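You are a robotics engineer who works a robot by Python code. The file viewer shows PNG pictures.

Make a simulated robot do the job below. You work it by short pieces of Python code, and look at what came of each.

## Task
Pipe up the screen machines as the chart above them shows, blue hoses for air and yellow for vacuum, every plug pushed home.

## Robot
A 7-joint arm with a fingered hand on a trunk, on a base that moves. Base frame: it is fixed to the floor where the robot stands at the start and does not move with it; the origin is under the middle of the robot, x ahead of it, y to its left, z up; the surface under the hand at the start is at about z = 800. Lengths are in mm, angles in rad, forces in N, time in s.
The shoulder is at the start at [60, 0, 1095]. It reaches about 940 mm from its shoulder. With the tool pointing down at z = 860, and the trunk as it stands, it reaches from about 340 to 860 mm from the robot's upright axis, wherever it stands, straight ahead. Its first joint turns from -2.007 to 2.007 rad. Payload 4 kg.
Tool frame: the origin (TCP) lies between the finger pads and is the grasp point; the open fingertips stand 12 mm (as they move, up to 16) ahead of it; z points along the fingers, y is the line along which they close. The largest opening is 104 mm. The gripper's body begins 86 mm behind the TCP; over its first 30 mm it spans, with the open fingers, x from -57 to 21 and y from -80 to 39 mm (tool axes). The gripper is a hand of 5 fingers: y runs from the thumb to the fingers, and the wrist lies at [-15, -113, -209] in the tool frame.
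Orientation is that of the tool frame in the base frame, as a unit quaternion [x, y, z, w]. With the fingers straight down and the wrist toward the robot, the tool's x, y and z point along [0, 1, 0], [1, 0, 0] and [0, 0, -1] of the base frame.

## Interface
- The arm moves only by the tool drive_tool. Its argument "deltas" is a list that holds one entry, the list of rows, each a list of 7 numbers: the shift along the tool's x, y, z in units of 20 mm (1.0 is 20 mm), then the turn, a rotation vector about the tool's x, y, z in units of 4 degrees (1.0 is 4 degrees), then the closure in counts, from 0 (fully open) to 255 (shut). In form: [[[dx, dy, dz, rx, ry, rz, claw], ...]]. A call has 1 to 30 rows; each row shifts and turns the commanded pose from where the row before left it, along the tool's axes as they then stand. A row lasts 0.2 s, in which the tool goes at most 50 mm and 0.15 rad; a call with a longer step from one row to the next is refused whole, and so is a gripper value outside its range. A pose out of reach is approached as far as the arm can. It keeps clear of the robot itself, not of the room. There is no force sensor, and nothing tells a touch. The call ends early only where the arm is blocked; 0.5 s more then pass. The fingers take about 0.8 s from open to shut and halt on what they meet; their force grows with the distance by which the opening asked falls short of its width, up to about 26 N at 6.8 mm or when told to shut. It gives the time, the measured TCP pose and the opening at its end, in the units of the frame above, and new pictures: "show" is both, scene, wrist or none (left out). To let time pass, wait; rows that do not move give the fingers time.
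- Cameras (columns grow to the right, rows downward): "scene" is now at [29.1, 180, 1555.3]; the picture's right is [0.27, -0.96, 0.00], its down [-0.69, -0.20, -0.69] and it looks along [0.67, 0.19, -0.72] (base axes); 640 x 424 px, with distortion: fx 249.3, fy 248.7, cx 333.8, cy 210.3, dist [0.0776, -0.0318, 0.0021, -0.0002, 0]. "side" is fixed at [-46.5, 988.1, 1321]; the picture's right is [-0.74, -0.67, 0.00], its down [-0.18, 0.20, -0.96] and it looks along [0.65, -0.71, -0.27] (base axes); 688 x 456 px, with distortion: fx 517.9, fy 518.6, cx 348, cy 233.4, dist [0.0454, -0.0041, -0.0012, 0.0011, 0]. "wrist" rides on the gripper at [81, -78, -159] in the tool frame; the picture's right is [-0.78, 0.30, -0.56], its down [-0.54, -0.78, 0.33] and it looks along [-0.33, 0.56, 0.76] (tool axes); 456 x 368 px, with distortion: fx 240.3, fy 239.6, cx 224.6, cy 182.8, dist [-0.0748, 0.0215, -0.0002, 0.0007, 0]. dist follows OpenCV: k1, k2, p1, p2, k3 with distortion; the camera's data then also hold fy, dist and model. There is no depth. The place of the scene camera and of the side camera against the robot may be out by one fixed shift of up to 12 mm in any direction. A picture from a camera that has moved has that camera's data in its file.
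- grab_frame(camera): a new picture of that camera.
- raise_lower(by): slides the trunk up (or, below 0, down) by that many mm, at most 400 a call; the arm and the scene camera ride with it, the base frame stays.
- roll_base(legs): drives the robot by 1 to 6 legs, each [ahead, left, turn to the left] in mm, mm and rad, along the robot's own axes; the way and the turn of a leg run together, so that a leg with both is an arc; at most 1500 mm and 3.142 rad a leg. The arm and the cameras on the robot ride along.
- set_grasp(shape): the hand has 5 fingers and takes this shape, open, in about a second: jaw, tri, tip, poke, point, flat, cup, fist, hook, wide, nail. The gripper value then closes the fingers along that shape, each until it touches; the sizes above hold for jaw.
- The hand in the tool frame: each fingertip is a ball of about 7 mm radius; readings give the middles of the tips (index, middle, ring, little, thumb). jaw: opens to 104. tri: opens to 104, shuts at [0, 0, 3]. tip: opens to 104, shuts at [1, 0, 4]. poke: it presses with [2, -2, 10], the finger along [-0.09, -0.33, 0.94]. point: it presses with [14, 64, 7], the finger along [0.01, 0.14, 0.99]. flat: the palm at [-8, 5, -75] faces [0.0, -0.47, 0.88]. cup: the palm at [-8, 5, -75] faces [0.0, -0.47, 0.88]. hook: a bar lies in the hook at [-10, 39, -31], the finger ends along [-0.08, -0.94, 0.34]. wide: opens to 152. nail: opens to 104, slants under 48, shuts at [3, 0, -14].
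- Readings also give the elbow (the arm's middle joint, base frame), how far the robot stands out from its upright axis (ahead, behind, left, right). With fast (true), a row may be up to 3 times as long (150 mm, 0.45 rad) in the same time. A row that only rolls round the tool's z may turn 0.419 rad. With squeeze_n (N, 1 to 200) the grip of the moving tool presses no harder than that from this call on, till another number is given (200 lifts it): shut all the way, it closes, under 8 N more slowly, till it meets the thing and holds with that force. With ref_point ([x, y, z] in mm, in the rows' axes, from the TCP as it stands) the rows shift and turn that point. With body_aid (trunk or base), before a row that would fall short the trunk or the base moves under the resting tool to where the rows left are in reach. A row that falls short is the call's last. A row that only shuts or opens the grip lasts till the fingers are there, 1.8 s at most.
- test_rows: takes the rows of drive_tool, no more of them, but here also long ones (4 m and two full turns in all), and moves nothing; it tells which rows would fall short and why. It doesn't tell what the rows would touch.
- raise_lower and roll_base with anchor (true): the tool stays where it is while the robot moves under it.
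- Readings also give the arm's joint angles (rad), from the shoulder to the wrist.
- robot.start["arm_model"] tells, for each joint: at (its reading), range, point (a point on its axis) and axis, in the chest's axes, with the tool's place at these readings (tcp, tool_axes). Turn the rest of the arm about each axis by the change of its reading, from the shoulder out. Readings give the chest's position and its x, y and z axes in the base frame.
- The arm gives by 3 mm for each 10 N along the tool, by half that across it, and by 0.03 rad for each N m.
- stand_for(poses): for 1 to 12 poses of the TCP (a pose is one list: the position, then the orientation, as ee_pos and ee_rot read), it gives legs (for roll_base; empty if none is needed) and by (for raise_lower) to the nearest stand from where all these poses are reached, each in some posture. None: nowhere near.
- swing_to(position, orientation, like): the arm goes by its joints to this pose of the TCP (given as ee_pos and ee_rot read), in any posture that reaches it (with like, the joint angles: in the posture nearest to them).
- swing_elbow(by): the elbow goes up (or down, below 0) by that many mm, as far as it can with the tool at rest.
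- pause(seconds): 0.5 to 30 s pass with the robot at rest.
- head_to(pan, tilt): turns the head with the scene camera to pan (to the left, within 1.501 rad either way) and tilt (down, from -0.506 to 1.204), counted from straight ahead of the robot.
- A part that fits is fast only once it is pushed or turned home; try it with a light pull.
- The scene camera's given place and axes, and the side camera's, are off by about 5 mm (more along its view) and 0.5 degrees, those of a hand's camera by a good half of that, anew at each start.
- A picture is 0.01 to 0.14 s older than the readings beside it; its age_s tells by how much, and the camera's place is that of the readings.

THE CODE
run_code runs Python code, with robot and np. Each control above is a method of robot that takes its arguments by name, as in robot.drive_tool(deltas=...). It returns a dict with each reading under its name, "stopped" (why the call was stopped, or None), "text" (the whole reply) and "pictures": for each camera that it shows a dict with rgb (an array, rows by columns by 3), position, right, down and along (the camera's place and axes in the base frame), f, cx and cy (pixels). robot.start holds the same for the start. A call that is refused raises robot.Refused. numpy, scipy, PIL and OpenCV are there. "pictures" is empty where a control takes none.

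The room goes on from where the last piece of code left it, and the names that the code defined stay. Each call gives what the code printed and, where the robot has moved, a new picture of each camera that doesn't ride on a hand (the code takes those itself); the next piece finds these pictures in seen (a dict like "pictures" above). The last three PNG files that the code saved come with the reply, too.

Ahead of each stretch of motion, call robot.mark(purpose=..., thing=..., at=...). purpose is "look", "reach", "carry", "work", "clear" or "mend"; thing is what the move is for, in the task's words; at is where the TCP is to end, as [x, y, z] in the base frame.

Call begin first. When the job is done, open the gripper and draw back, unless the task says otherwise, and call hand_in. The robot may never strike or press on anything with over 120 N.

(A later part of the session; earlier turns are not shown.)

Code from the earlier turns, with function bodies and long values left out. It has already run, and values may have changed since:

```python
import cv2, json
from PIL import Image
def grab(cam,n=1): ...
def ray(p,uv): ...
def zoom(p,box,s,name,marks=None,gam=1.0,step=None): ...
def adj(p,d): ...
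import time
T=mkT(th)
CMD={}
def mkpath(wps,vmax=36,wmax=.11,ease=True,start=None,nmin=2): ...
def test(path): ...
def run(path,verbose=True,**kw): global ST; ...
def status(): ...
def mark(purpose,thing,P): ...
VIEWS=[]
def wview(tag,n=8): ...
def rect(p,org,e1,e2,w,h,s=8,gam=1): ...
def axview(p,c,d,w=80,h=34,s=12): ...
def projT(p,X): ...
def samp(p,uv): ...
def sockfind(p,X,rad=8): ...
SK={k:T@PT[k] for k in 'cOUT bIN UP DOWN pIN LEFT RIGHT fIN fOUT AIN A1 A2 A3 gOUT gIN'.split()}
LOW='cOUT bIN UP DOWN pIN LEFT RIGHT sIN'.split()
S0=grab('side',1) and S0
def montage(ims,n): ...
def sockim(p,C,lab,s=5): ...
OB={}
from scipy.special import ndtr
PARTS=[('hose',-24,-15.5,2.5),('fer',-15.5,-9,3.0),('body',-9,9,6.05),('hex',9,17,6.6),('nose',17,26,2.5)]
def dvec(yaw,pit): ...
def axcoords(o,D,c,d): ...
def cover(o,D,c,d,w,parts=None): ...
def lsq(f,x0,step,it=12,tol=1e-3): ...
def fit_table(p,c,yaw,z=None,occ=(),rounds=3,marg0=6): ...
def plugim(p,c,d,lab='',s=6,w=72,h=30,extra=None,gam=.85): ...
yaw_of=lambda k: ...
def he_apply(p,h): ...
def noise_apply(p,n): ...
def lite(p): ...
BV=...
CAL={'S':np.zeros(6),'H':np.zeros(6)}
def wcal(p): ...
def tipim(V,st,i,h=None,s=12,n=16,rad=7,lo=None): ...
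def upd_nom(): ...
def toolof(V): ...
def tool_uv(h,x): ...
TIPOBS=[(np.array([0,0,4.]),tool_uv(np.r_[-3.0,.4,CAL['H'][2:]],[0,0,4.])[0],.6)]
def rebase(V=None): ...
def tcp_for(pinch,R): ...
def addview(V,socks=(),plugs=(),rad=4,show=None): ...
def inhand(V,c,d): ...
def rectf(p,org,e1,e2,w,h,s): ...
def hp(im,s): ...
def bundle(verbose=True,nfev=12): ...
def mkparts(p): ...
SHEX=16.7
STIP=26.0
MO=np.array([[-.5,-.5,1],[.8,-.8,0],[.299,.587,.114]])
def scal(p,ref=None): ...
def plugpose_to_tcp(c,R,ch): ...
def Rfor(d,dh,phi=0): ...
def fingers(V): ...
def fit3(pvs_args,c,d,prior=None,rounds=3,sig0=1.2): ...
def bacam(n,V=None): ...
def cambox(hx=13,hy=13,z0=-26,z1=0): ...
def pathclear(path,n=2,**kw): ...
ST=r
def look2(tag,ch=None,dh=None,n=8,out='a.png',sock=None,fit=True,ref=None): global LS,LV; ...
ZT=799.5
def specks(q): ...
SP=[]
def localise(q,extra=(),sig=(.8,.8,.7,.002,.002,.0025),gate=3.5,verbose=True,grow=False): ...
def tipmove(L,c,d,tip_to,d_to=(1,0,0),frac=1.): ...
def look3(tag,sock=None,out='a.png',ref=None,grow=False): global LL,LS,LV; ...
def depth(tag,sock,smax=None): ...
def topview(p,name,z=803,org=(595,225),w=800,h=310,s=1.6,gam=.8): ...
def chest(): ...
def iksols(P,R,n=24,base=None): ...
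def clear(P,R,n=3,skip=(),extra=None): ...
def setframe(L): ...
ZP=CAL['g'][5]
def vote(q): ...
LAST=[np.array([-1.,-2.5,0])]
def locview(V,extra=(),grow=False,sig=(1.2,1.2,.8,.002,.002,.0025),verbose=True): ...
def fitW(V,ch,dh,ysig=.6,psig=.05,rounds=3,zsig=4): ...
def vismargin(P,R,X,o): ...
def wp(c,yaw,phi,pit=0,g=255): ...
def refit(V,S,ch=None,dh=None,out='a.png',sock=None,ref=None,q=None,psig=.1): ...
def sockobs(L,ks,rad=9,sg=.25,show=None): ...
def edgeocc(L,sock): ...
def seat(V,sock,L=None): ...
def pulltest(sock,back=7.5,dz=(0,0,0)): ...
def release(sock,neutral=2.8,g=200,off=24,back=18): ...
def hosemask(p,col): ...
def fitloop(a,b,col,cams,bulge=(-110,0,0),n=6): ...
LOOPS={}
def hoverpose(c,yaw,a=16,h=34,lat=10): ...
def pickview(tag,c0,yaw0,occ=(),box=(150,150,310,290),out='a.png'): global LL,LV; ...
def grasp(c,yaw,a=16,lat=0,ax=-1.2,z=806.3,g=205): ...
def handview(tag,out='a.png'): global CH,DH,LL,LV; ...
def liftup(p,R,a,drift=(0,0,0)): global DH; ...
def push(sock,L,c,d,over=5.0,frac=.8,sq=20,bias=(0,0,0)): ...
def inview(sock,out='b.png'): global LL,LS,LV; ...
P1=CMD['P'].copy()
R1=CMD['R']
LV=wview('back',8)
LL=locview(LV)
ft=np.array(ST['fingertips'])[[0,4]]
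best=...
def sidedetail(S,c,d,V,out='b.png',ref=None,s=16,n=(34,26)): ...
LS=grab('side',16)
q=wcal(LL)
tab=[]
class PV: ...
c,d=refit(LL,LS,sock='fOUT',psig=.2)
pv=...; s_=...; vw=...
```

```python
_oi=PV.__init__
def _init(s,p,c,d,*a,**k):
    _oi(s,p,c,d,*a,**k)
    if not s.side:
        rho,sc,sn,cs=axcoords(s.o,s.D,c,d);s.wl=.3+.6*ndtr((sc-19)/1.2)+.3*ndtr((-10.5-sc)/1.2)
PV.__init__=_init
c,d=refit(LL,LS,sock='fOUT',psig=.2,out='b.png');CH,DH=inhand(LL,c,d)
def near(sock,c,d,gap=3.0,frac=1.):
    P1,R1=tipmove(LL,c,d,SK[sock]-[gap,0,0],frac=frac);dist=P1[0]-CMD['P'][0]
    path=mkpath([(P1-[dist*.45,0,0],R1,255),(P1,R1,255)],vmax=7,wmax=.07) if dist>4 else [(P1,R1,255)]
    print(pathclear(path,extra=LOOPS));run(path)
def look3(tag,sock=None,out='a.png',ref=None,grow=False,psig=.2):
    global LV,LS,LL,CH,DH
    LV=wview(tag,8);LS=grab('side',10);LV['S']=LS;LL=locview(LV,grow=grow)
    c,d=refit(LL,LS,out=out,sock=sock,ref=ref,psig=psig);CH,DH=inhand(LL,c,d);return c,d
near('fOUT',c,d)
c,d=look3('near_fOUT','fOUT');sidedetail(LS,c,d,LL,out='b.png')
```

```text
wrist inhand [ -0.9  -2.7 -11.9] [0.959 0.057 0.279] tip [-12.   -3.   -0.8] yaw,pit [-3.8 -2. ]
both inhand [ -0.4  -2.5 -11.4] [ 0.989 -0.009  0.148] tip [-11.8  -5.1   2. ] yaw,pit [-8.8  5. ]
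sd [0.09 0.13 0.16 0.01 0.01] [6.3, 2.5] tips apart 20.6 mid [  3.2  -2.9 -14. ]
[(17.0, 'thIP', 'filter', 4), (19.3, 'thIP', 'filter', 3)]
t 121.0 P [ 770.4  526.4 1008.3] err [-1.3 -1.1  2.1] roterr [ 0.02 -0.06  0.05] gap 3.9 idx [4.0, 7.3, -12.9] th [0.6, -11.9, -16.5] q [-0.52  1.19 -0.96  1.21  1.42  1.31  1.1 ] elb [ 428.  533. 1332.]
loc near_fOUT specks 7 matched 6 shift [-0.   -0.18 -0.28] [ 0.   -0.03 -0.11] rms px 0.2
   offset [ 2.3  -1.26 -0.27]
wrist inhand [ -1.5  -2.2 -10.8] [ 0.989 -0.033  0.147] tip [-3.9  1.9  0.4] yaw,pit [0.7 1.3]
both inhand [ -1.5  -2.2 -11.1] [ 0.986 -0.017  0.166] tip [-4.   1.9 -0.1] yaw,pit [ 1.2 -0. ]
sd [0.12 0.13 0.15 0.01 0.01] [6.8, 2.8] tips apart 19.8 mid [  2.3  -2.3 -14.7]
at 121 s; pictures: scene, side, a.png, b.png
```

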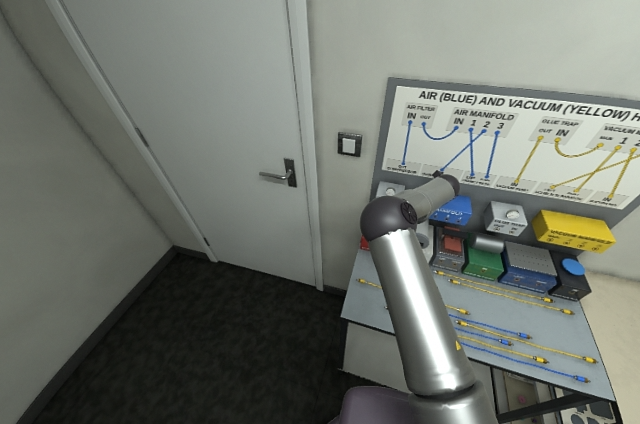

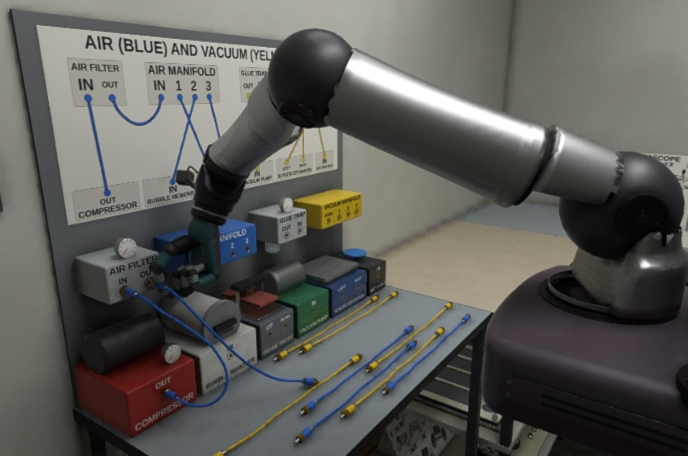

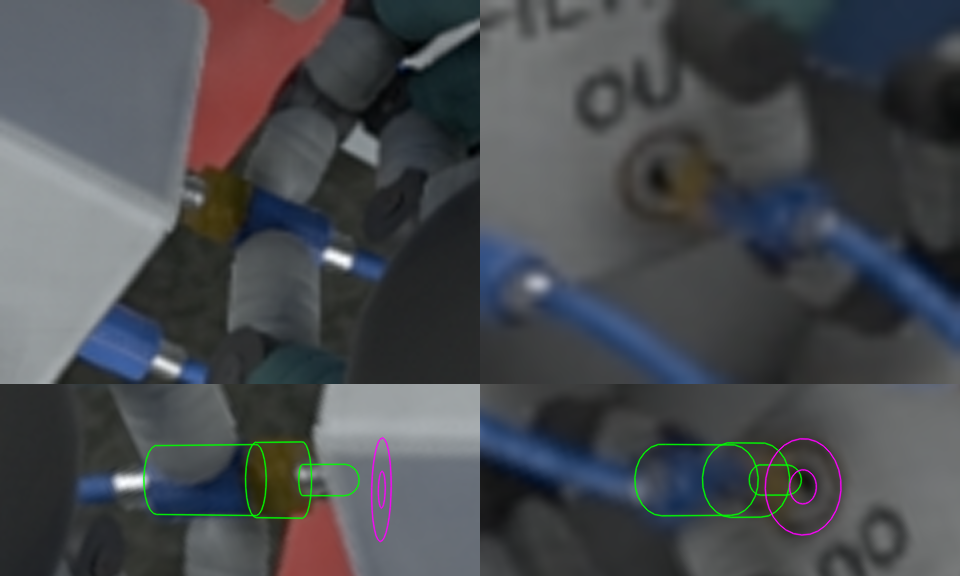

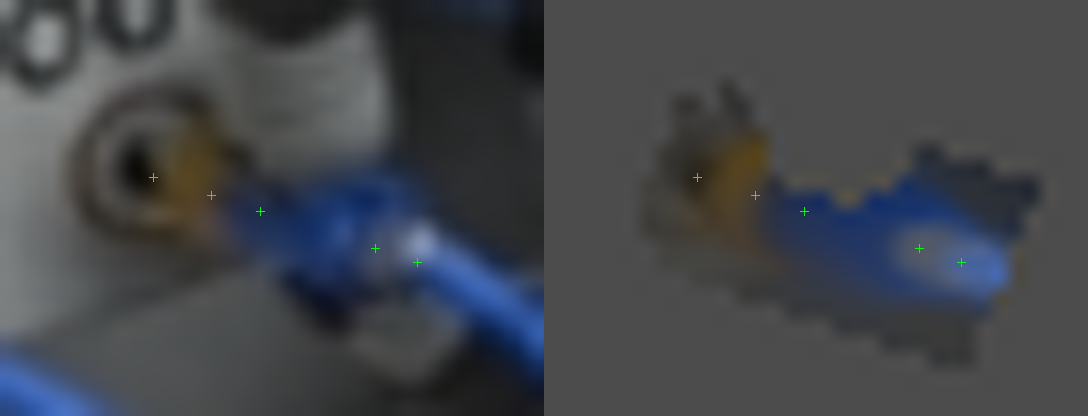

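```python
def feed(sock,c,d,to=3.5,frac=.7,bias=(0,0,0)):
    P1,R1=tipmove(LL,c,d,SK[sock]-[2.0,0,0]+bias,frac=frac);n=int(np.ceil((to+2)/2.))
    path=[(P1-[.8,0,0],R1,255),(P1,R1,255)]+[(P1+[t,0,0],R1,255) for t in np.linspace(0,to+2,n+1)[1:]]
    run(path)
mark('work','blue plug into air filter OUT',SK['fOUT']-[17,-12,6])
feed('fOUT',c,d)
c,d=look3('feed_fOUT','fOUT')
```

```text
t 122.9 P [ 778.6  525.8 1008.5] err [-0.7 -0.1  2.2] roterr [-0.01  0.01 -0.01] gap 3.5 idx [4.0, 7.3, -12.9] th [-3.0, -12.0, -15.4] q [-0.5   1.2  -0.96  1.18  1.42  1.31  1.13] elb [ 433.  534. 1331.]
loc feed_fOUT specks 6 matched 5 shift [-0.07 -0.14 -0.09] [ 0.   -0.01 -0.03] rms px 0.09
   offset [ 1.53  0.19 -0.17]
wrist inhand [ -0.8  -1.9 -18.5] [0.982 0.088 0.167] tip [ 2.7 -7.5  0.4] yaw,pit [-2.6 -5.4]
both inhand [ -0.7   0.8 -21.9] [0.696 0.33  0.638] tip [ -3.3  -2.9 -12. ] yaw,pit [ 20.7 -33. ]
sd [0.21 0.26 0.33 0.04 0.03] [5.4, 3.1] tips apart 20.7 mid [  0.5  -2.4 -14.2]
at 123 s; pictures: scene, side, a.png
```

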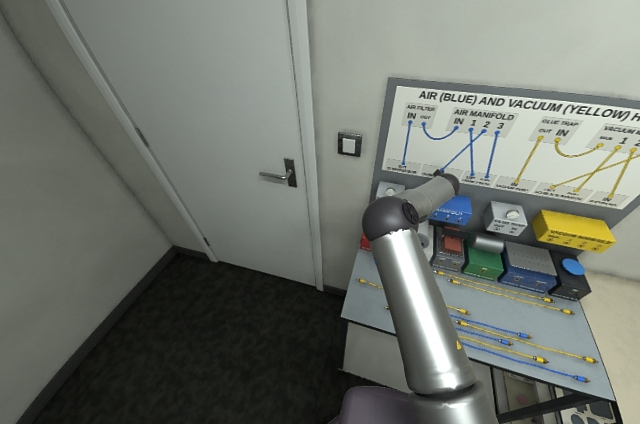

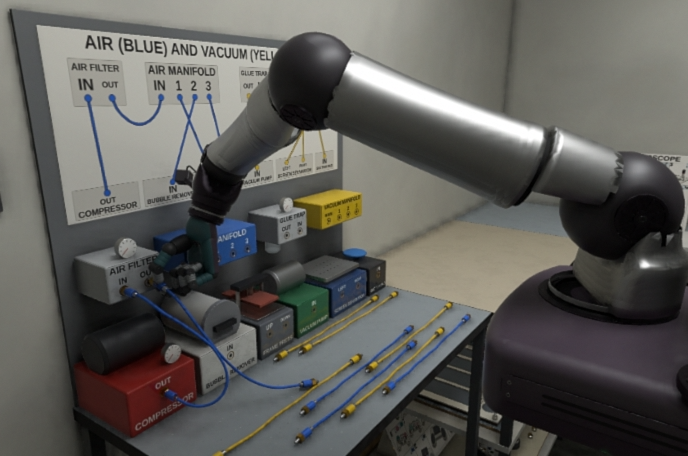

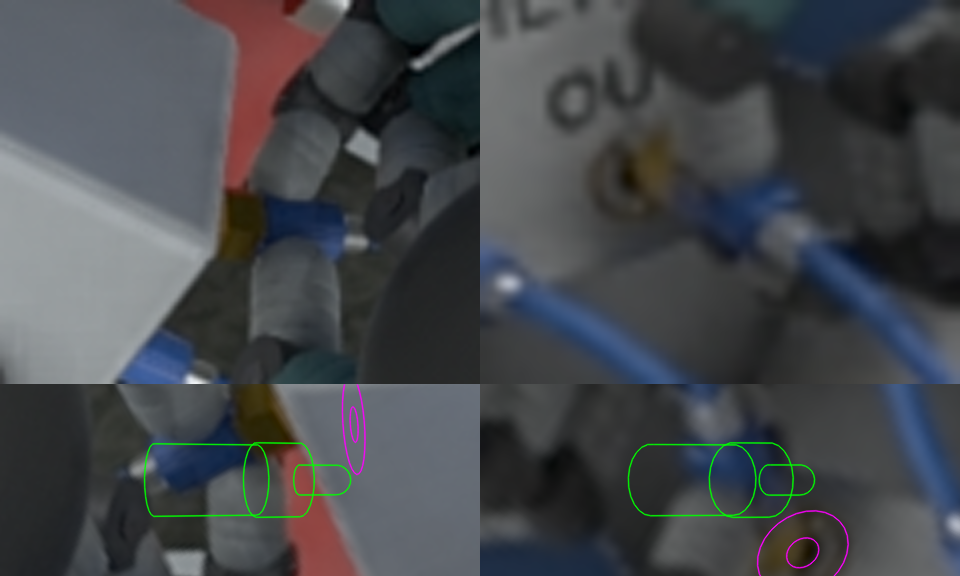

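```python
CH=np.array([-2.5,-2.2,-11.]);DH=np.array([.94,-.3,.16]);DH/=np.linalg.norm(DH)
_f=fingers
def fingersX(V,sock): return _f(V)+edgeocc(V,sock)
q=wcal(LL);s_=scal(LS);P,R=toolof(LL)
pr=lambda c,d:[((R.T@(c-P))[1]+2.3)/.8,((R.T@d)[2]-.16)/.2]
c,d,sd_,e=fit3([(q,fingersX(LL,'fOUT')),(s_,fingers(LL))],P+R@CH,R@DH,prior=pr,rounds=4,sig0=1.0)
print(inhand(LL,c,d),'tip',c+d*STIP-SK['fOUT'],d,e)
sidedetail(LS,c,d,LL,out='b.png')
zoom(LV,(190,175,290,275),6,'a.png',gam=.7,marks=projT(q,[c+d*t for t in(-15.4,-8.9,8.9,16.7,26)]+[SK['fOUT']]))
print(clear(P,R,6,extra=LOOPS))
zoom(LS,(120,200,340,400),4,'c.png',gam=.7)
```

```text
(array([ -4.31151318,  -1.10577335, -12.29668744]), array([ 0.94894417, -0.26806457,  0.16627191])) tip [-0.46816098  2.53957374  4.80580349] [0.96749772 0.12655821 0.21893193] [3.7, 2.7]
[(7.9, 'thIP', 'filter'), (9.1, 'iDIP', 'filter'), (9.7, 'iMCP', 'AM'), (10.3, 'iTip', 'filter'), (10.6, 'thMid', 'filter'), (10.8, 'thTip', 'filter')]
at 123 s; pictures: b.png, a.png, c.png
```

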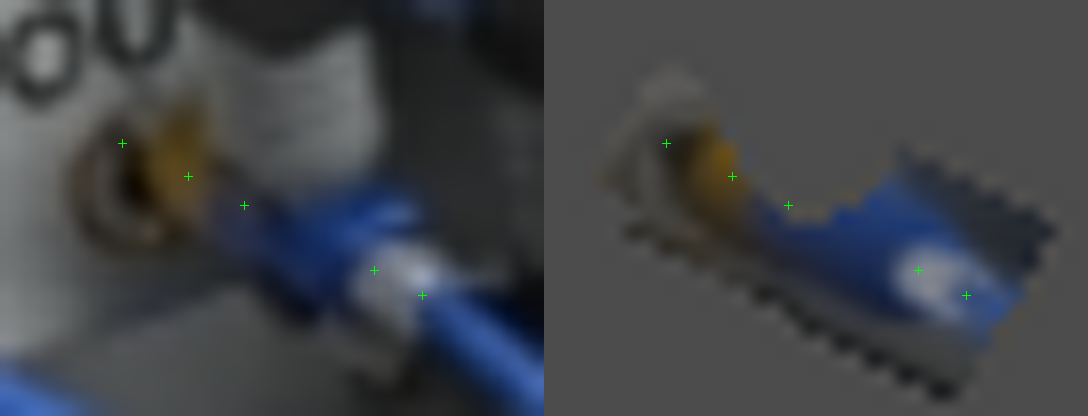

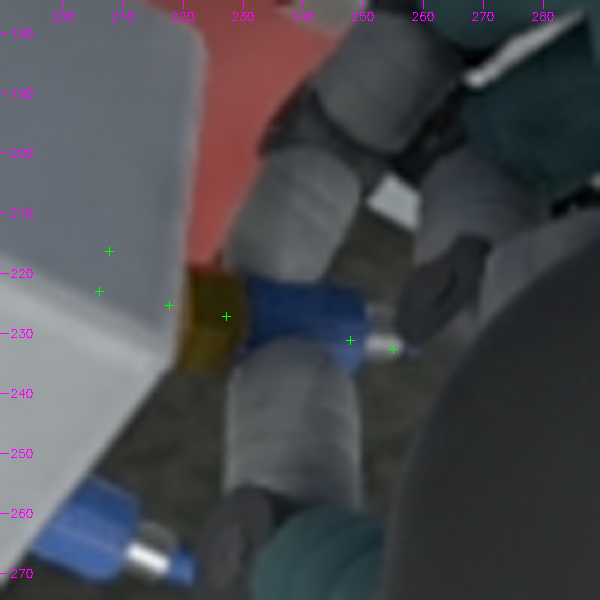

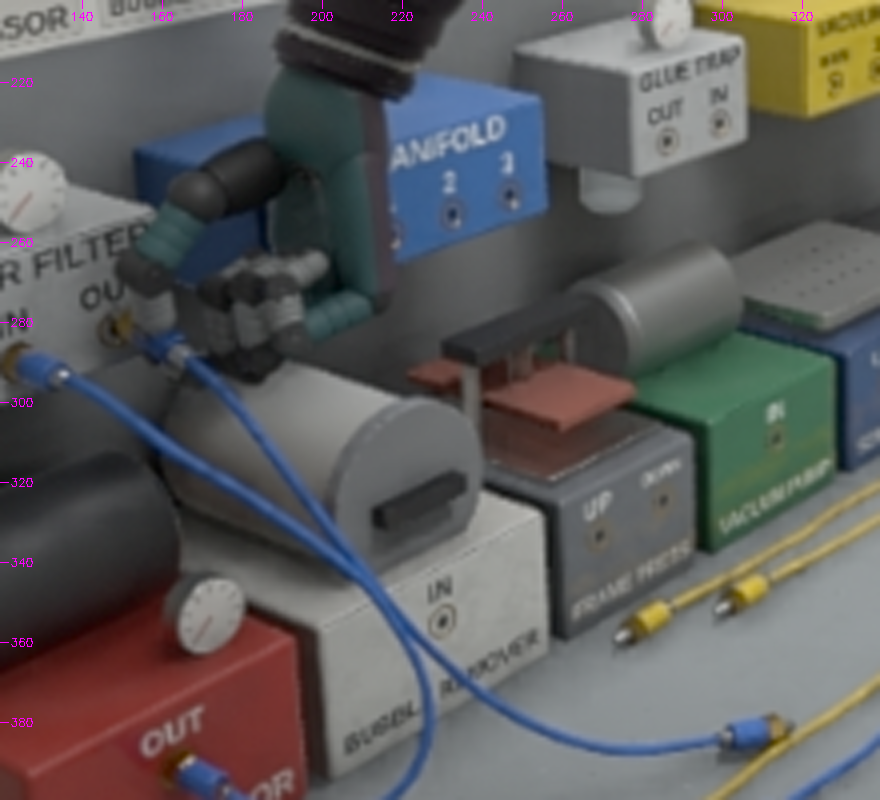

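```python
def refcheck(L,k,occ=()):
    q=wcal(L);c0=SK[k]-[SHEX,0,0];d0=np.array([1.,0,0]);vw=c0-T@q['position'];vw/=np.linalg.norm(vw);e2=np.cross(vw,d0);e2/=np.linalg.norm(e2)
    x=np.zeros(3)
    for sg in (1.3,.65):
        pv=PV(q,c0+d0*x[0]+e2*x[1],d0,fingers(L)+edgeocc(L,k)+list(occ),sig=sg)
        x,r,H=lsq(lambda x:pv.res(c0+d0*x[0]+e2*x[1],(d0+e2*x[2])/np.hypot(1,x[2])),x,[.1,.1,.005])
    print(L['tag'],k,'du',x[0].round(2),'de2',x[1].round(2),'ang',np.degrees(x[2]).round(1),'at face',(x[1]+17*x[2]).round(2),'e2',np.round(e2,2))
    return plugim(q,c0,d0,L['tag'],s=6,w=80,h=30,gam=.7)
ims=[]
for V in VIEWS:
    if V['tag'] in('st_fOUT','back','near_fOUT','after2'):
        L=locview(V,verbose=False);ims.append(refcheck(L,'fIN'))
Image.fromarray(montage(ims,2)).save('a.png')
for k in('fIN','fOUT'):
    for n in BV:
        if k in BV[n]['obs']: print(k,n,np.round(BV[n]['obs'][k][0]-projT(bacam(n) if n!='S' else scal(S0),SK[k])[0],2))
```

```text
after2 fIN du -0.35 de2 0.12 ang -0.1 at face 0.08 e2 [ 0.   -0.91 -0.41]
st_fOUT fIN du -0.24 de2 -1.04 ang 0.2 at face -0.98 e2 [ 0.   -0.69 -0.73]
back fIN du 0.01 de2 -0.36 ang 1.2 at face 0.01 e2 [ 0.   -0.68 -0.73]
near_fOUT fIN du 0.02 de2 -1.17 ang -6.1 at face -2.98 e2 [ 0.   -0.69 -0.72]
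fIN S [-0.08 -0.05]
fIN W0 [0.05 0.06]
fIN V1 [-0.02  0.02]
fOUT S [-0.03 -0.08]
fOUT W0 [0.02 0.01]
fOUT V1 [-0.02  0.02]
at 123 s; pictures: a.png
```

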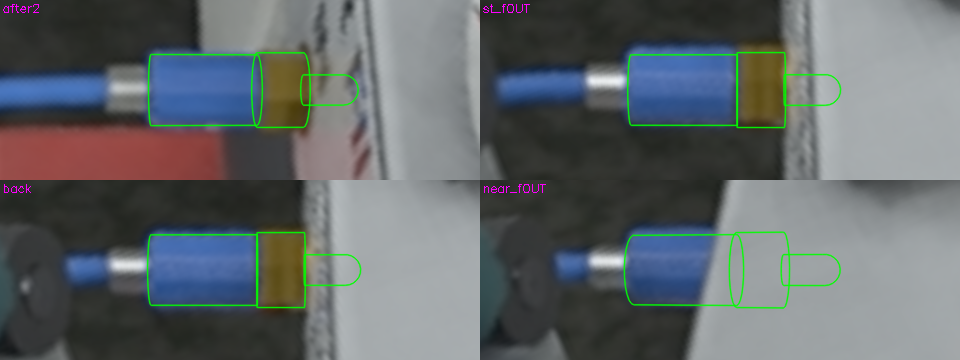

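```python
from scipy.sparse import lil_matrix
SEATED=['cOUT','fIN'];SEAT_T={'cOUT':77,'fIN':101}
def plugobs(L,k):
    q=wcal(L);c0=SK[k]-[SHEX,0,0];d0=np.array([1.,0,0]);o=T@q['position'];uv=projT(q,c0)[0]
    P,R=toolof(L)
    if (c0-o)@(T@q['along'])<60 or not(20<uv[0]<436 and 20<uv[1]<348) or np.linalg.norm(c0-o)>430: return None
    if min(vismargin(P,R,c0+d0*t,o) for t in(-12,0,14))<9: return None
    top=882 if k in LOW else 1059
    if o[0]>SK[k][0] and (o[0]-SK[k][0])*(top-SK[k][2])/max(o[2]-top,1)>3: return None
    vw=(c0-o)/np.linalg.norm(c0-o);e2=np.cross(vw,d0);e2/=np.linalg.norm(e2);x=np.zeros(2)
    for sg in (1.3,.65):
        pv=PV(q,c0+d0*x[0]+e2*x[1],d0,fingers(L)+edgeocc(L,k),sig=sg)
        x,r,H=lsq(lambda x:pv.res(c0+d0*x[0]+e2*x[1],d0),x,[.1,.1])
    if np.abs(x).max()>2.5 or np.sqrt(np.mean(r**2))>7: return None
    return projT(q,c0+d0*x[0]+e2*x[1])[0]
def sockobs_auto(L,k):
    q=wcal(L);o=T@q['position'];X=SK[k];v=X-o;dist=np.linalg.norm(v);P,R=toolof(L)
    if v@(T@q['along'])<60 or v[0]/dist<.36 or dist>480: return None
    uv=projT(q,X)[0]
    if not(14<uv[0]<442 and 14<uv[1]<354) or vismargin(P,R,X,o)<16: return None
    if k in LOW and k not in('bIN','UP','DOWN','cOUT') and dist>400: return None
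    uv,C,sc_=sockfind(q,X,3)
    return uv if sc_<.6 and np.linalg.norm(C-X)<3.5 else None
GV={}
def gview(V,L=None):
    key=id(V)
    if key in GV: return
    t=V['st']['time'];L=L or locview(V,verbose=False);q=wcal(L);obs=[]
    M=np.array([s[0] for s in SP]);sg=np.array([s[1] for s in SP])
    for uv,X,s,c_ in specks(q):
        D=np.linalg.norm(M-X,axis=1)+99*(sg!=s);i=int(np.argmin(D))
        if D[i]<1.5*max(1,np.linalg.norm(X-T@q['position'])/280): obs.append((('sp',i),uv,.2))
    for k in SK:
        if k in SEAT_T and t>SEAT_T[k]:
            uv=plugobs(L,k)
            if uv is not None: obs.append((('pl',k),uv,.25))
        elif k not in SEAT_T or t<SEAT_T[k]-30:
            uv=sockobs_auto(L,k)
            if uv is not None: obs.append((('sk',k),uv,.18))
    GV[key]=dict(p=lite(V),obs=obs,tag=V['tag'],stand=V.get('stand',1 if t<36 else 2),nz=np.r_[T.T@(toolof(L)[0]-toolof(V)[0]),0,0,0])
t0=time.time();LAST[0]=np.zeros(3)
for V in VIEWS:
    if V['tag'] in('graspB1L','nailshut','press','pull','in2','in3'): continue
    gview(V)
print(time.time()-t0,[(g['tag'],sum(o[0][0]=='sp' for o in g['obs']),[o[0][1] for o in g['obs'] if o[0][0]!='sp']) for g in GV.values()])
```

```text
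15.267207145690918 [('mid', 25, ['bIN', 'fOUT', 'AIN', 'A1', 'A2', 'A3', 'gOUT', 'gIN']), ('hoverB1L', 18, ['cOUT', 'bIN', 'UP']), ('preB1L', 21, ['bIN', 'UP', 'DOWN']), ('lift', 21, ['cOUT', 'bIN', 'UP']), ('preB1L', 22, ['bIN', 'UP', 'DOWN']), ('preB1L', 24, ['bIN', 'UP', 'DOWN']), ('nail', 21, ['bIN', 'UP']), ('nailpre', 22, ['UP', 'DOWN']), ('naillift', 24, ['bIN', 'UP']), ('firm', 25, ['bIN', 'UP']), ('way', 11, []), ('way2', 9, []), ('stand', 5, []), ('in1', 2, []), ('after1', 13, ['cOUT', 'fOUT']), ('hoverB1R', 15, []), ('preB1R', 9, []), ('liftB1R', 14, []), ('far_fIN', 21, []), ('near_fIN', 20, []), ('in_fIN', 17, []), ('after2', 4, ['cOUT']), ('hoverB2L', 30, ['bIN']), ('lift', 28, ['bIN']), ('st_fOUT', 9, ['fIN']), ('in_fOUT', 5, []), ('back', 10, []), ('near_fOUT', 6, []), ('feed_fOUT', 5, [])]
at 123 s; pictures: none, as the robot has not moved
```

```python
S16=dict(S0)
def sideobs():
    s_=adj(S0,CAL['S']);obs=[(('sk',k),uv,.15 if k not in('LEFT','RIGHT','sIN') else .4) for k,uv in OB['S'].items()]
    M=np.array([s[0] for s in SP]);sg=np.array([s[1] for s in SP])
    for uv,X,s,c_ in specks(s_):
        D=np.linalg.norm(projT(s_,M)-uv,axis=1)+99*(sg!=s);i=int(np.argmin(D))
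        if D[i]<.9: obs.append((('sp',i),uv,.25))
    return obs
def gbundle(nfev=15):
    global ZT,ZP
    vs=[g for g in GV.values() if len(g['obs'])>=3]+[dict(p=BV['W0']['p'],obs=[(('sk',k),uv,.22) for k,uv in OB['W0'].items()],tag='W0',stand=0,nz=BV['W0']['nz'])]
    so_=sideobs();sps=sorted({o[0][1] for g in vs for o in g['obs'] if o[0][0]=='sp'}|{o[0][1] for o in so_ if o[0][0]=='sp'});si={k:i for i,k in enumerate(sps)};sks=list(SK);ki={k:i for i,k in enumerate(sks)}
    nv=len(vs);nst=6
    o_v=12;o_st=o_v+6*nv;o_g=o_st+2*nst;o_k=o_g+6;o_s=o_k+len(sks);n=o_s+2*len(sps)
    g0=CAL['g'];x0=np.r_[CAL['S'],CAL['H'],np.concatenate([g['nz'] for g in vs]),np.zeros(2*nst),g0[:5],ZT,[SK[k][1] for k in sks],np.array([SP[i][0][:2] for i in sps]).ravel()]
    low=np.array([k in LOW for k in sks])
    def pts(x):
        ul,zl,uu,zu,sl,zt=x[o_g:o_k];v=x[o_k:o_s];K=np.c_[np.where(low,ul,uu)+sl*(v-220)/1000,v,np.where(low,zl,zu)]
        return np.r_[K,K-[SHEX,0,0],np.c_[x[o_s:].reshape(-1,2),np.full(len(sps),zt)]]
    idx=lambda o:{'sk':lambda k:ki[k],'pl':lambda k:ki[k]+len(sks),'sp':lambda k:2*len(sks)+si[k]}[o[0]](o[1])
    pre=[(np.array([idx(o[0]) for o in ob]),np.array([o[1] for o in ob]),np.array([o[2] for o in ob])[:,None]) for ob in [so_]+[g['obs'] for g in vs]]
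    def f(x):
        X=pts(x);h=x[6:12];r=[((projT(adj(S0_l,x[:6]),X[pre[0][0]])-pre[0][1])/pre[0][2]).ravel()]
        for i,g in enumerate(vs):
            nz=x[o_v+6*i:o_v+6*i+6];a,b,c_=pre[i+1];r.append(((projT(he_apply(noise_apply(g['p'],nz),h),X[a])-b)/c_).ravel())
            st=x[o_st+2*g['stand']:o_st+2*g['stand']+2];r.append((nz-np.r_[st,0,0,0,0])/[1.2,1.2,.9,.002,.002,.0025])
        r+=[x[:3]/7,x[3:6]/.008,h[:3]/2.5,h[3:]/.004,x[o_st:o_g]/np.repeat([3,.3,3,3,3,3],2),[(x[o_g+5]-799.7)/.7]]+[(tool_uv(h,xx)[0]-uv)/sg for xx,uv,sg in TIPOBS]
        return np.concatenate(r)
    S0_l=lite(S0);m=len(f(x0));A=lil_matrix((m,n),dtype=int);row=0
    def setp(rw,j):
        A[rw:rw+2,o_g:o_k]=1
        if j<2*len(sks): A[rw:rw+2,o_k+j%len(sks)]=1
        else: jj=o_s+2*(j-2*len(sks));A[rw:rw+2,jj:jj+2]=1
    for j in pre[0][0]: A[row:row+2,:6]=1;setp(row,j);row+=2
    for i,g in enumerate(vs):
        for j in pre[i+1][0]: A[row:row+2,6:12]=1;A[row:row+2,o_v+6*i:o_v+6*i+6]=1;setp(row,j);row+=2
        A[row:row+6,o_v+6*i:o_v+6*i+6]=1;A[row:row+2,o_st+2*g['stand']:o_st+2*g['stand']+2]=1;row+=6
    A[row:,:12]=1;A[row:,o_st:o_k]=1
    from scipy.optimize._numdiff import approx_derivative,group_columns
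    grp=(A.tocsr(),group_columns(A));x=x0.copy()
    for it in range(6):
        r=f(x);J=approx_derivative(f,x,sparsity=grp,abs_step=1e-5,method='2-point').toarray();w=1/np.sqrt(np.sqrt(1+(r/1.5)**2))
        H=(J*w[:,None]).T@(J*w[:,None]);x=x-np.linalg.solve(H+1e-9*np.eye(n),(J*w[:,None]).T@(r*w))
    r=f(x);X=pts(x);old={k:SK[k].copy() for k in SK}
    CAL['S']=x[:6];CAL['H']=x[6:12];ZT=x[o_g+5];ZP=ZT+6.3;CAL['g']=np.r_[x[o_g:o_g+5],ZP]
    for i,g in enumerate(vs): g['nz']=x[o_v+6*i:o_v+6*i+6]
    for k in sks: SK[k]=X[ki[k]].copy()
    for i in range(len(SP)): SP[i][0][2]=ZT
    for i in sps: SP[i][0]=X[2*len(sks)+si[i]].copy();SP[i][3]=max(SP[i][3],3)
    print('rms',np.sqrt(np.mean(r**2)).round(2),'S',np.round(x[:6],4),'H',np.round(x[6:12],4),'g',np.round(x[o_g:o_k],2),'stands',np.round(x[o_st:o_g],1),'side specks',sum(o[0][0]=='sp' for o in so_))
    print({k:np.round(SK[k],1).tolist() for k in sks})
    print('side resid',{o[0][1]:np.round(o[1]-projT(adj(S0_l,x[:6]),SK[o[0][1]])[0],2).tolist() for o in so_ if o[0][0]=='sk'})
t0=time.time();gbundle();print(time.time()-t0)
ims=[]
for V in VIEWS:
    if V['tag'] in('st_fOUT','back','after2'):
        L=locview(V,verbose=False);refcheck(L,'fIN')
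```

```text
rms 0.58 S [-3.2259  1.9273  5.1177 -0.0006  0.0038 -0.0043] H [-3.6274 -0.4915  0.8293  0.0058 -0.0016  0.0032] g [ 739.8   850.07  799.38 1015.18   -0.99  800.14] stands [-1.7 -0.8  0.   0.   0.1 -0.6  0.   0.   0.   0.   0.   0. ] side specks 4
{'cOUT': [739.5, 548.7, 850.1], 'bIN': [739.6, 406.8, 850.1], 'UP': [739.7, 302.9, 850.1], 'DOWN': [739.8, 254.9, 850.1], 'pIN': [739.9, 161.0, 850.1], 'LEFT': [740.0, 53.1, 850.1], 'RIGHT': [740.0, -15.7, 850.1], 'fIN': [799.0, 560.7, 1015.2], 'fOUT': [799.1, 516.5, 1015.2], 'AIN': [799.2, 414.6, 1015.2], 'A1': [799.2, 370.7, 1015.2], 'A2': [799.3, 332.7, 1015.2], 'A3': [799.3, 294.7, 1015.2], 'gOUT': [799.4, 176.7, 1015.2], 'gIN': [799.5, 132.7, 1015.2], 'MAIN': [799.6, 24.8, 1015.2], 'V1': [799.6, -18.7, 1015.2], 'V2': [799.7, -57.5, 1015.2], 'V3': [799.7, -94.4, 1015.2], 'sIN': [740.1, -111.8, 850.1]}
side resid {'cOUT': [0.06, -0.15], 'bIN': [-0.04, 0.01], 'UP': [0.07, 0.03], 'DOWN': [0.01, -0.04], 'pIN': [-0.01, -0.02], 'LEFT': [-0.03, -0.06], 'RIGHT': [0.08, 0.15], 'fIN': [0.02, -0.02], 'fOUT': [-0.07, -0.01], 'AIN': [0.06, 0.12], 'A1': [0.07, 0.03], 'A2': [-0.02, -0.03], 'A3': [-0.03, -0.05], 'gOUT': [-0.03, 0.04], 'gIN': [-0.06, -0.04], 'MAIN': [-0.01, -0.03], 'V1': [-0.02, -0.05], 'V2': [-0.0, -0.01], 'V3': [0.02, 0.07], 'sIN': [-0.11, -0.22]}
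3.7651286125183105
after2 fIN du -0.32 de2 0.27 ang -0.2 at face 0.2 e2 [ 0.   -0.91 -0.41]
st_fOUT fIN du -0.04 de2 -0.78 ang 0.2 at face -0.73 e2 [ 0.   -0.69 -0.73]
back fIN du 0.2 de2 -0.09 ang 1.0 at face 0.21 e2 [ 0.   -0.68 -0.73]
at 123 s; pictures: none, as the robot has not moved
```

```python
def look3(tag,sock=None,out='a.png',ref=None,grow=False,psig=.2,detail=True):
    global LV,LS,LL,CH,DH
    LV=wview(tag,8);LS=grab('side',10);LV['S']=LS;LL=locview(LV,grow=grow,verbose=False);ex=[]
    for k in SEAT_T:
        uv=plugobs(LL,k)
        if uv is not None: ex.append((SK[k]-[SHEX,0,0],uv,.25));print('ref',k,np.round(uv-projT(wcal(LL),ex[-1][0])[0],2))
    LL=locview(LV,ex,grow=grow)
    c,d=refit(LL,LS,out=out,sock=sock,ref=ref,psig=psig);CH,DH=inhand(LL,c,d)
    if detail: sidedetail(LS,c,d,LL,out='b.png',s=13,n=(36,24))
    return c,d
def refit(V,S,ch=None,dh=None,out='a.png',sock=None,ref=None,q=None,psig=.2):
    ch=CH if ch is None else ch;dh=DH if dh is None else dh
    q=q or wcal(V);s_=scal(S,ref);P,R=toolof(V);ft=np.array(V['st']['fingertips'])[[0,4]]
    occ=fingers(V)+(edgeocc(V,sock) if sock and (P+R@ch)[0]+STIP>SK[sock][0]-14 else [])
    ym=ft[:,1].mean()+.1;dz0=dh[2]
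    prw=lambda c,d:[((R.T@(c-P))[1]-ym)/.6,((R.T@(c-P))[2]-ch[2])/3,((R.T@d)[2]-dz0)/.05]
    cw,dw,sd_,e=fit3([(q,occ)],P+R@ch,R@dh,prior=prw)
    pr=lambda c,d:[((R.T@(c-P))[1]-ym)/.8,((R.T@d)[2]-dz0)/psig]
    c,d,sd_,e=fit3([(q,occ),(s_,fingers(V))],cw,dw,prior=pr,sig0=1.0,rounds=4)
    for nm,(c_,d_) in (('wrist',(cw,dw)),('both',(c,d))):
        a,b=inhand(V,c_,d_)
        print(nm,'inhand',np.round(a,1),np.round(b,3),'tip',np.round(c_+d_*STIP-(SK[sock] if sock else 0),1),'yaw,pit',np.round(np.degrees([np.arctan2(d_[1],d_[0]),np.arcsin(d_[2])]),1))
    print('sd',np.round(sd_,2),e,'tips apart',round(np.linalg.norm(ft[0]-ft[1]),1),'mid',np.round(ft.mean(0),1))
    a=cv2.resize((255*(V['rgbf'][180:264,175:280]/255)**.75).astype(np.uint8),(480,384),interpolation=cv2.INTER_CUBIC)
    ex=None
    if sock:
        an=np.linspace(0,2*np.pi,30);ring=np.c_[0*an,np.cos(an),np.sin(an)];ex=[SK[sock]+8.2*ring,SK[sock]+2.9*ring]
    o=np.vstack([plugim(q,c,d,s=6,w=80,h=32,extra=ex,gam=.7),plugim(s_,c,d,s=6,w=80,h=32,extra=ex,gam=.7)])
    Image.fromarray(np.hstack([a,o])).save(out)
    return c,d
mark('mend','blue plug into air filter OUT',SK['fOUT']-[25,-12,6])
P1=CMD['P'].copy();R1=CMD['R']
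run([(P1-[t,0,0],R1,255) for t in(3,6,9,10)],squeeze_n=12)
CH=np.array([-2,-2.3,-11.3]);DH=np.array([.985,-.02,.165]);DH/=np.linalg.norm(DH)
c,d=look3('back2','fOUT')
```

```text
t 124.2 P [ 770.3  524.6 1007.7] err [ 1.1 -1.3  1.4] roterr [ 0.04 -0.06  0.09] gap 3.8 idx [4.0, 7.3, -12.9] th [-1.0, -12.6, -15.0] q [-0.53  1.19 -0.98  1.23  1.43  1.31  1.11] elb [ 428.  540. 1334.]
loc back2 specks 6 matched 5 shift [-0.03 -0.07 -0.03] [ 0.   -0.01 -0.01] rms px 0.11
   offset [ 0.28 -0.92 -0.03]
wrist inhand [ -1.8  -2.6 -10.8] [ 0.985 -0.044  0.168] tip [-6.7  1.   1.2] yaw,pit [1.  1.3]
both inhand [ -1.8  -2.4 -10.7] [ 0.987 -0.049  0.152] tip [-6.7  0.7  1.4] yaw,pit [0.3 2. ]
sd [0.14 0.15 0.19 0.01 0.01] [4.9, 3.4] tips apart 20.6 mid [  1.5  -2.6 -14. ]
at 124 s; pictures: scene, side, a.png, b.png
```

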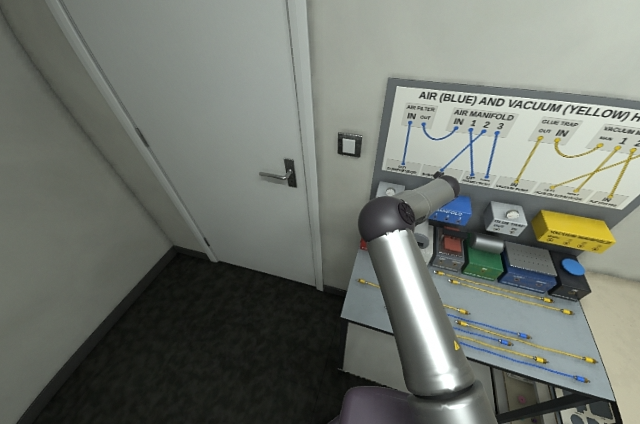

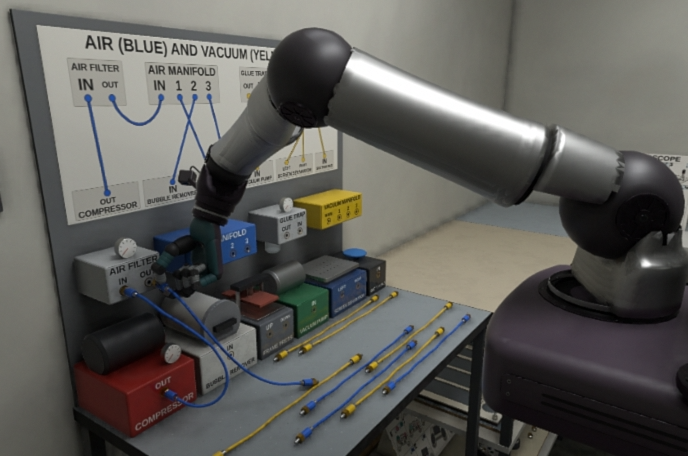

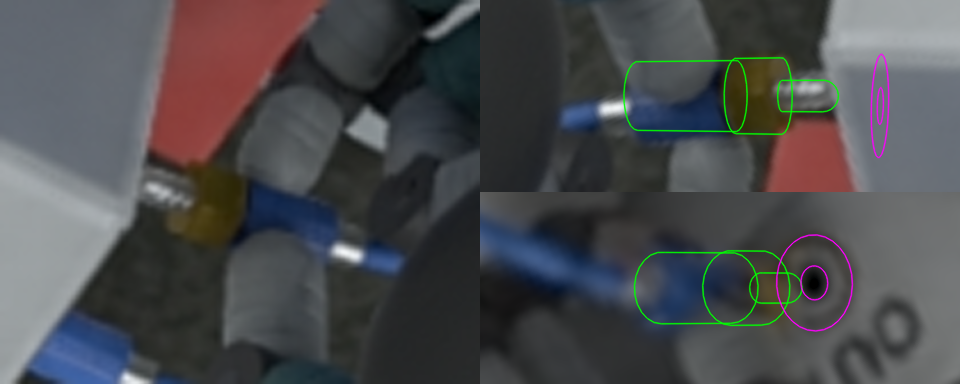

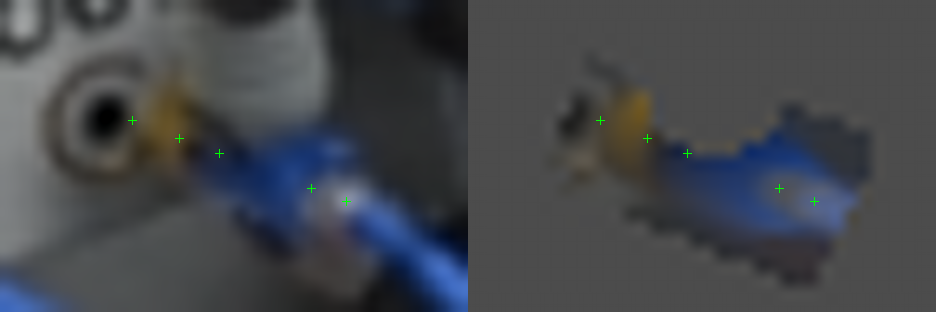

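```python
def wristdetail(V,c,d,occ,out='a.png',s=11):
    q=wcal(V);pv=PV(q,c,d,occ);x0,y0=195,203;sl=(slice(y0,y0+45),slice(x0,x0+70))
    mod=pv.res(c,d,True)@np.linalg.inv(MO).T;M=V['rgbf']*0+[60,0,60];M[pv.px[:,1],pv.px[:,0]]=mod;ims=[]
    for im in (V['rgbf'],M):
        a=np.clip(cv2.resize(np.clip(255*(np.clip(im[sl],0,255)/255)**.7,0,255),None,fx=s,fy=s,interpolation=cv2.INTER_CUBIC),0,255).astype(np.uint8).copy()
        for t in (-15.4,-8.9,8.9,16.7,26):
            u=(projT(q,c+d*t)[0]-[x0,y0]+.5)*s;cv2.drawMarker(a,(int(u[0]),int(u[1])),(0,255,0),0,9)
        ims.append(a)
    Image.fromarray(np.vstack(ims)).save(out)
wristdetail(LL,c,d,fingers(LL)+edgeocc(LL,'fOUT'))
```

```text
at 124 s; pictures: a.png
```

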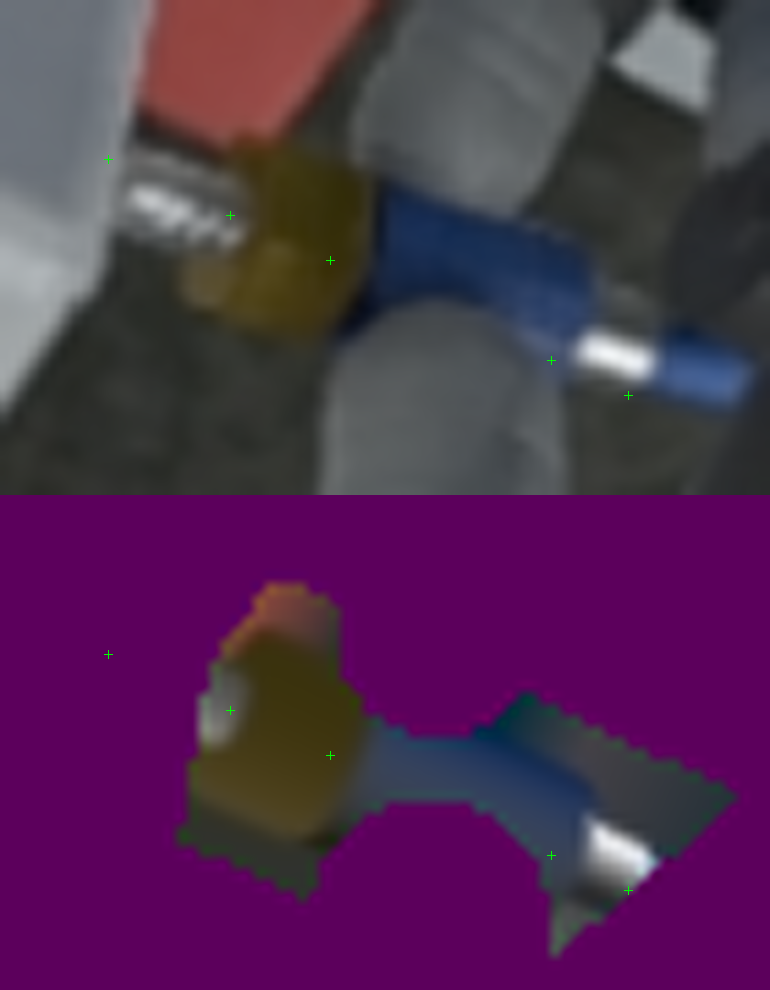

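```python
BOXES={'low':((739.7,-152,803),(885,610,881.5)),'filter':((799,493,999.5),(890,585,1059)),'AM':((799.2,268,999.5),(890,440,1059)),'trap':((799.4,109,999.5),(890,199,1059)),'VM':((799.6,-123,999.5),(890,49,1059)),'door':((754,363,880),(800,448,950)),'handle':((743,381,904),(754,429,914))}
def boxhit(o,D,tmax,m=1.0):
    h=np.zeros(len(D),bool);inv=1/np.where(np.abs(D)<1e-9,1e-9,D)
    for lo,hi in BOXES.values():
        t1=(np.array(lo)-m-o)*inv;t2=(np.array(hi)+m-o)*inv;tn=np.minimum(t1,t2).max(1);tf=np.maximum(t1,t2).min(1)
        h|=(tn<tf)&(tn<tmax)&(tn>0)
    return h
def _init(s,p,c,d,occ=(),sig=.65,smin=-19,smax=29,marg=3.2,parts=None):
    side=p['f']>400
    _oi(s,p,c,d,occ,sig,smin if side else -21,smax,marg,parts)
    if not s.side:
        rho,sc,sn,cs=axcoords(s.o,s.D,c,d);tp=((c+np.outer(np.clip(sc,-16,26),d)-s.o)*s.D).sum(1)
        k=~boxhit(s.o,s.D,tp+3)
        if 'open' not in p or p.get('open_id')!=id(p['rgbf']):
            p['open']=cv2.morphologyEx((p['rgbf']@MO[2]).astype(np.float32),cv2.MORPH_OPEN,cv2.getStructuringElement(cv2.MORPH_ELLIPSE,(5,5)));p['open_id']=id(p['rgbf'])
        s.px,s.D,s.Y,s.f=s.px[k],s.D[k],s.Y[k].copy(),s.f[k];rho,sc=rho[k],sc[k]
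        op=p['open'][s.px[:,1],s.px[:,0]];s.Y[:,2]=np.minimum(s.Y[:,2],op+12)
        kn=np.array([-22,4,20,32.]);hats=np.stack([np.interp(sc,kn,e) for e in np.eye(4)],1);sd=ndtr(rho/2.)[:,None]
        s.bg=np.c_[hats*sd,hats*(1-sd)];s.wl=.3+.35*ndtr((sc-19)/1.2)
PV.__init__=_init
def edgeocc(L,sock): return []
def fingers(V):
    P,R=toolof(V);ft=np.array(V['st']['fingertips']);i,t=ft[0],ft[4];w=lambda x:P+R@np.array(x)
    ip=t+[2,-24,-6];mc=np.array([5,-44,-55.])
    return [(w(t),w(ip),7.9),(w(ip),w(mc),10.5),(w(mc),w([8,-24,-98]),16.5),(w(i),w(i+[2,17,-6]),6.3),(w([-9,10,-29]),w([-9,36,-35]),7.5)]
def fitW(V,ch,dh,ysig=.6,psig=.05,rounds=3,zsig=4,starts=(0,)):
    q=wcal(V);P,R=toolof(V);ft=np.array(V['st']['fingertips'])[[0,4]];ym=ft[:,1].mean()+.1;z0=ch[2];dz0=dh[2]
    pr=lambda c,d:[((R.T@(c-P))[1]-ym)/ysig,((R.T@(c-P))[2]-z0)/zsig,((R.T@d)[2]-dz0)/psig];out=[]
    for dy in starts:
        d0=dh+[0,dy,0];d0=d0/np.linalg.norm(d0);out.append(fit3([(q,fingers(V))],P+R@ch,R@d0,prior=pr,rounds=rounds,sig0=1.4))
    if len(out)>1: print('   starts',[(np.round((R.T@o[1])[1],3),o[3][0]) for o in out])
    return min(out,key=lambda o:o[3][0])
ims=[]
for V in VIEWS:
    if V['tag'] in('way','stand','far_fIN','near_fIN','st_fOUT','back','near_fOUT','back2'):
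        L=locview(V,verbose=False);m=np.array(V['st']['fingertips'])[[0,4]].mean(0)
        ch=np.array([m[0]-(3 if 'back' in V['tag'] or 'fIN' in V['tag'] or 'near' in V['tag'] else -1),m[1],m[2]+3])
        c_,d_,sd_,e=fitW(L,ch,np.array([.98,-.03,.19]),starts=(-.1,.06),rounds=4);print(V['tag'],[np.round(a,3) for a in inhand(L,c_,d_)])
        ims.append(plugim(wcal(L),c_,d_,V['tag'],s=7,w=64,h=24,gam=.65))
Image.fromarray(montage(ims,2)).save('a.png')
```

```text
starts [(np.float64(-0.018), 2.7), (np.float64(-0.018), 2.7)]
way [array([ 5.109, -3.433, -9.155]), array([ 0.982, -0.018,  0.19 ])]
   starts [(np.float64(-0.05), 5.1), (np.float64(-0.051), 5.1)]
stand [array([ 4.587, -3.447, -8.088]), array([ 0.981, -0.05 ,  0.188])]
   starts [(np.float64(-0.091), 3.2), (np.float64(-0.093), 3.3)]
far_fIN [array([  1.651,  -0.69 , -14.042]), array([ 0.977, -0.091,  0.193])]
   starts [(np.float64(-0.089), 3.2), (np.float64(-0.088), 3.2)]
near_fIN [array([  1.52 ,  -0.675, -14.046]), array([ 0.978, -0.089,  0.19 ])]
   starts [(np.float64(-0.064), 7.4), (np.float64(-0.043), 7.4)]
st_fOUT [array([  6.373,  -2.981, -12.069]), array([ 0.982, -0.064,  0.178])]
   starts [(np.float64(-0.013), 4.8), (np.float64(-0.022), 4.8)]
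back [array([  1.329,  -2.741, -12.717]), array([ 0.981, -0.013,  0.194])]
   starts [(np.float64(-0.012), 3.9), (np.float64(-0.012), 3.9)]
near_fOUT [array([ -0.573,  -2.222, -11.378]), array([ 0.981, -0.012,  0.193])]
   starts [(np.float64(-0.013), 4.7), (np.float64(-0.014), 4.7)]
back2 [array([ -1.665,  -2.482, -12.178]), array([ 0.981, -0.013,  0.192])]
at 124 s; pictures: a.png
```

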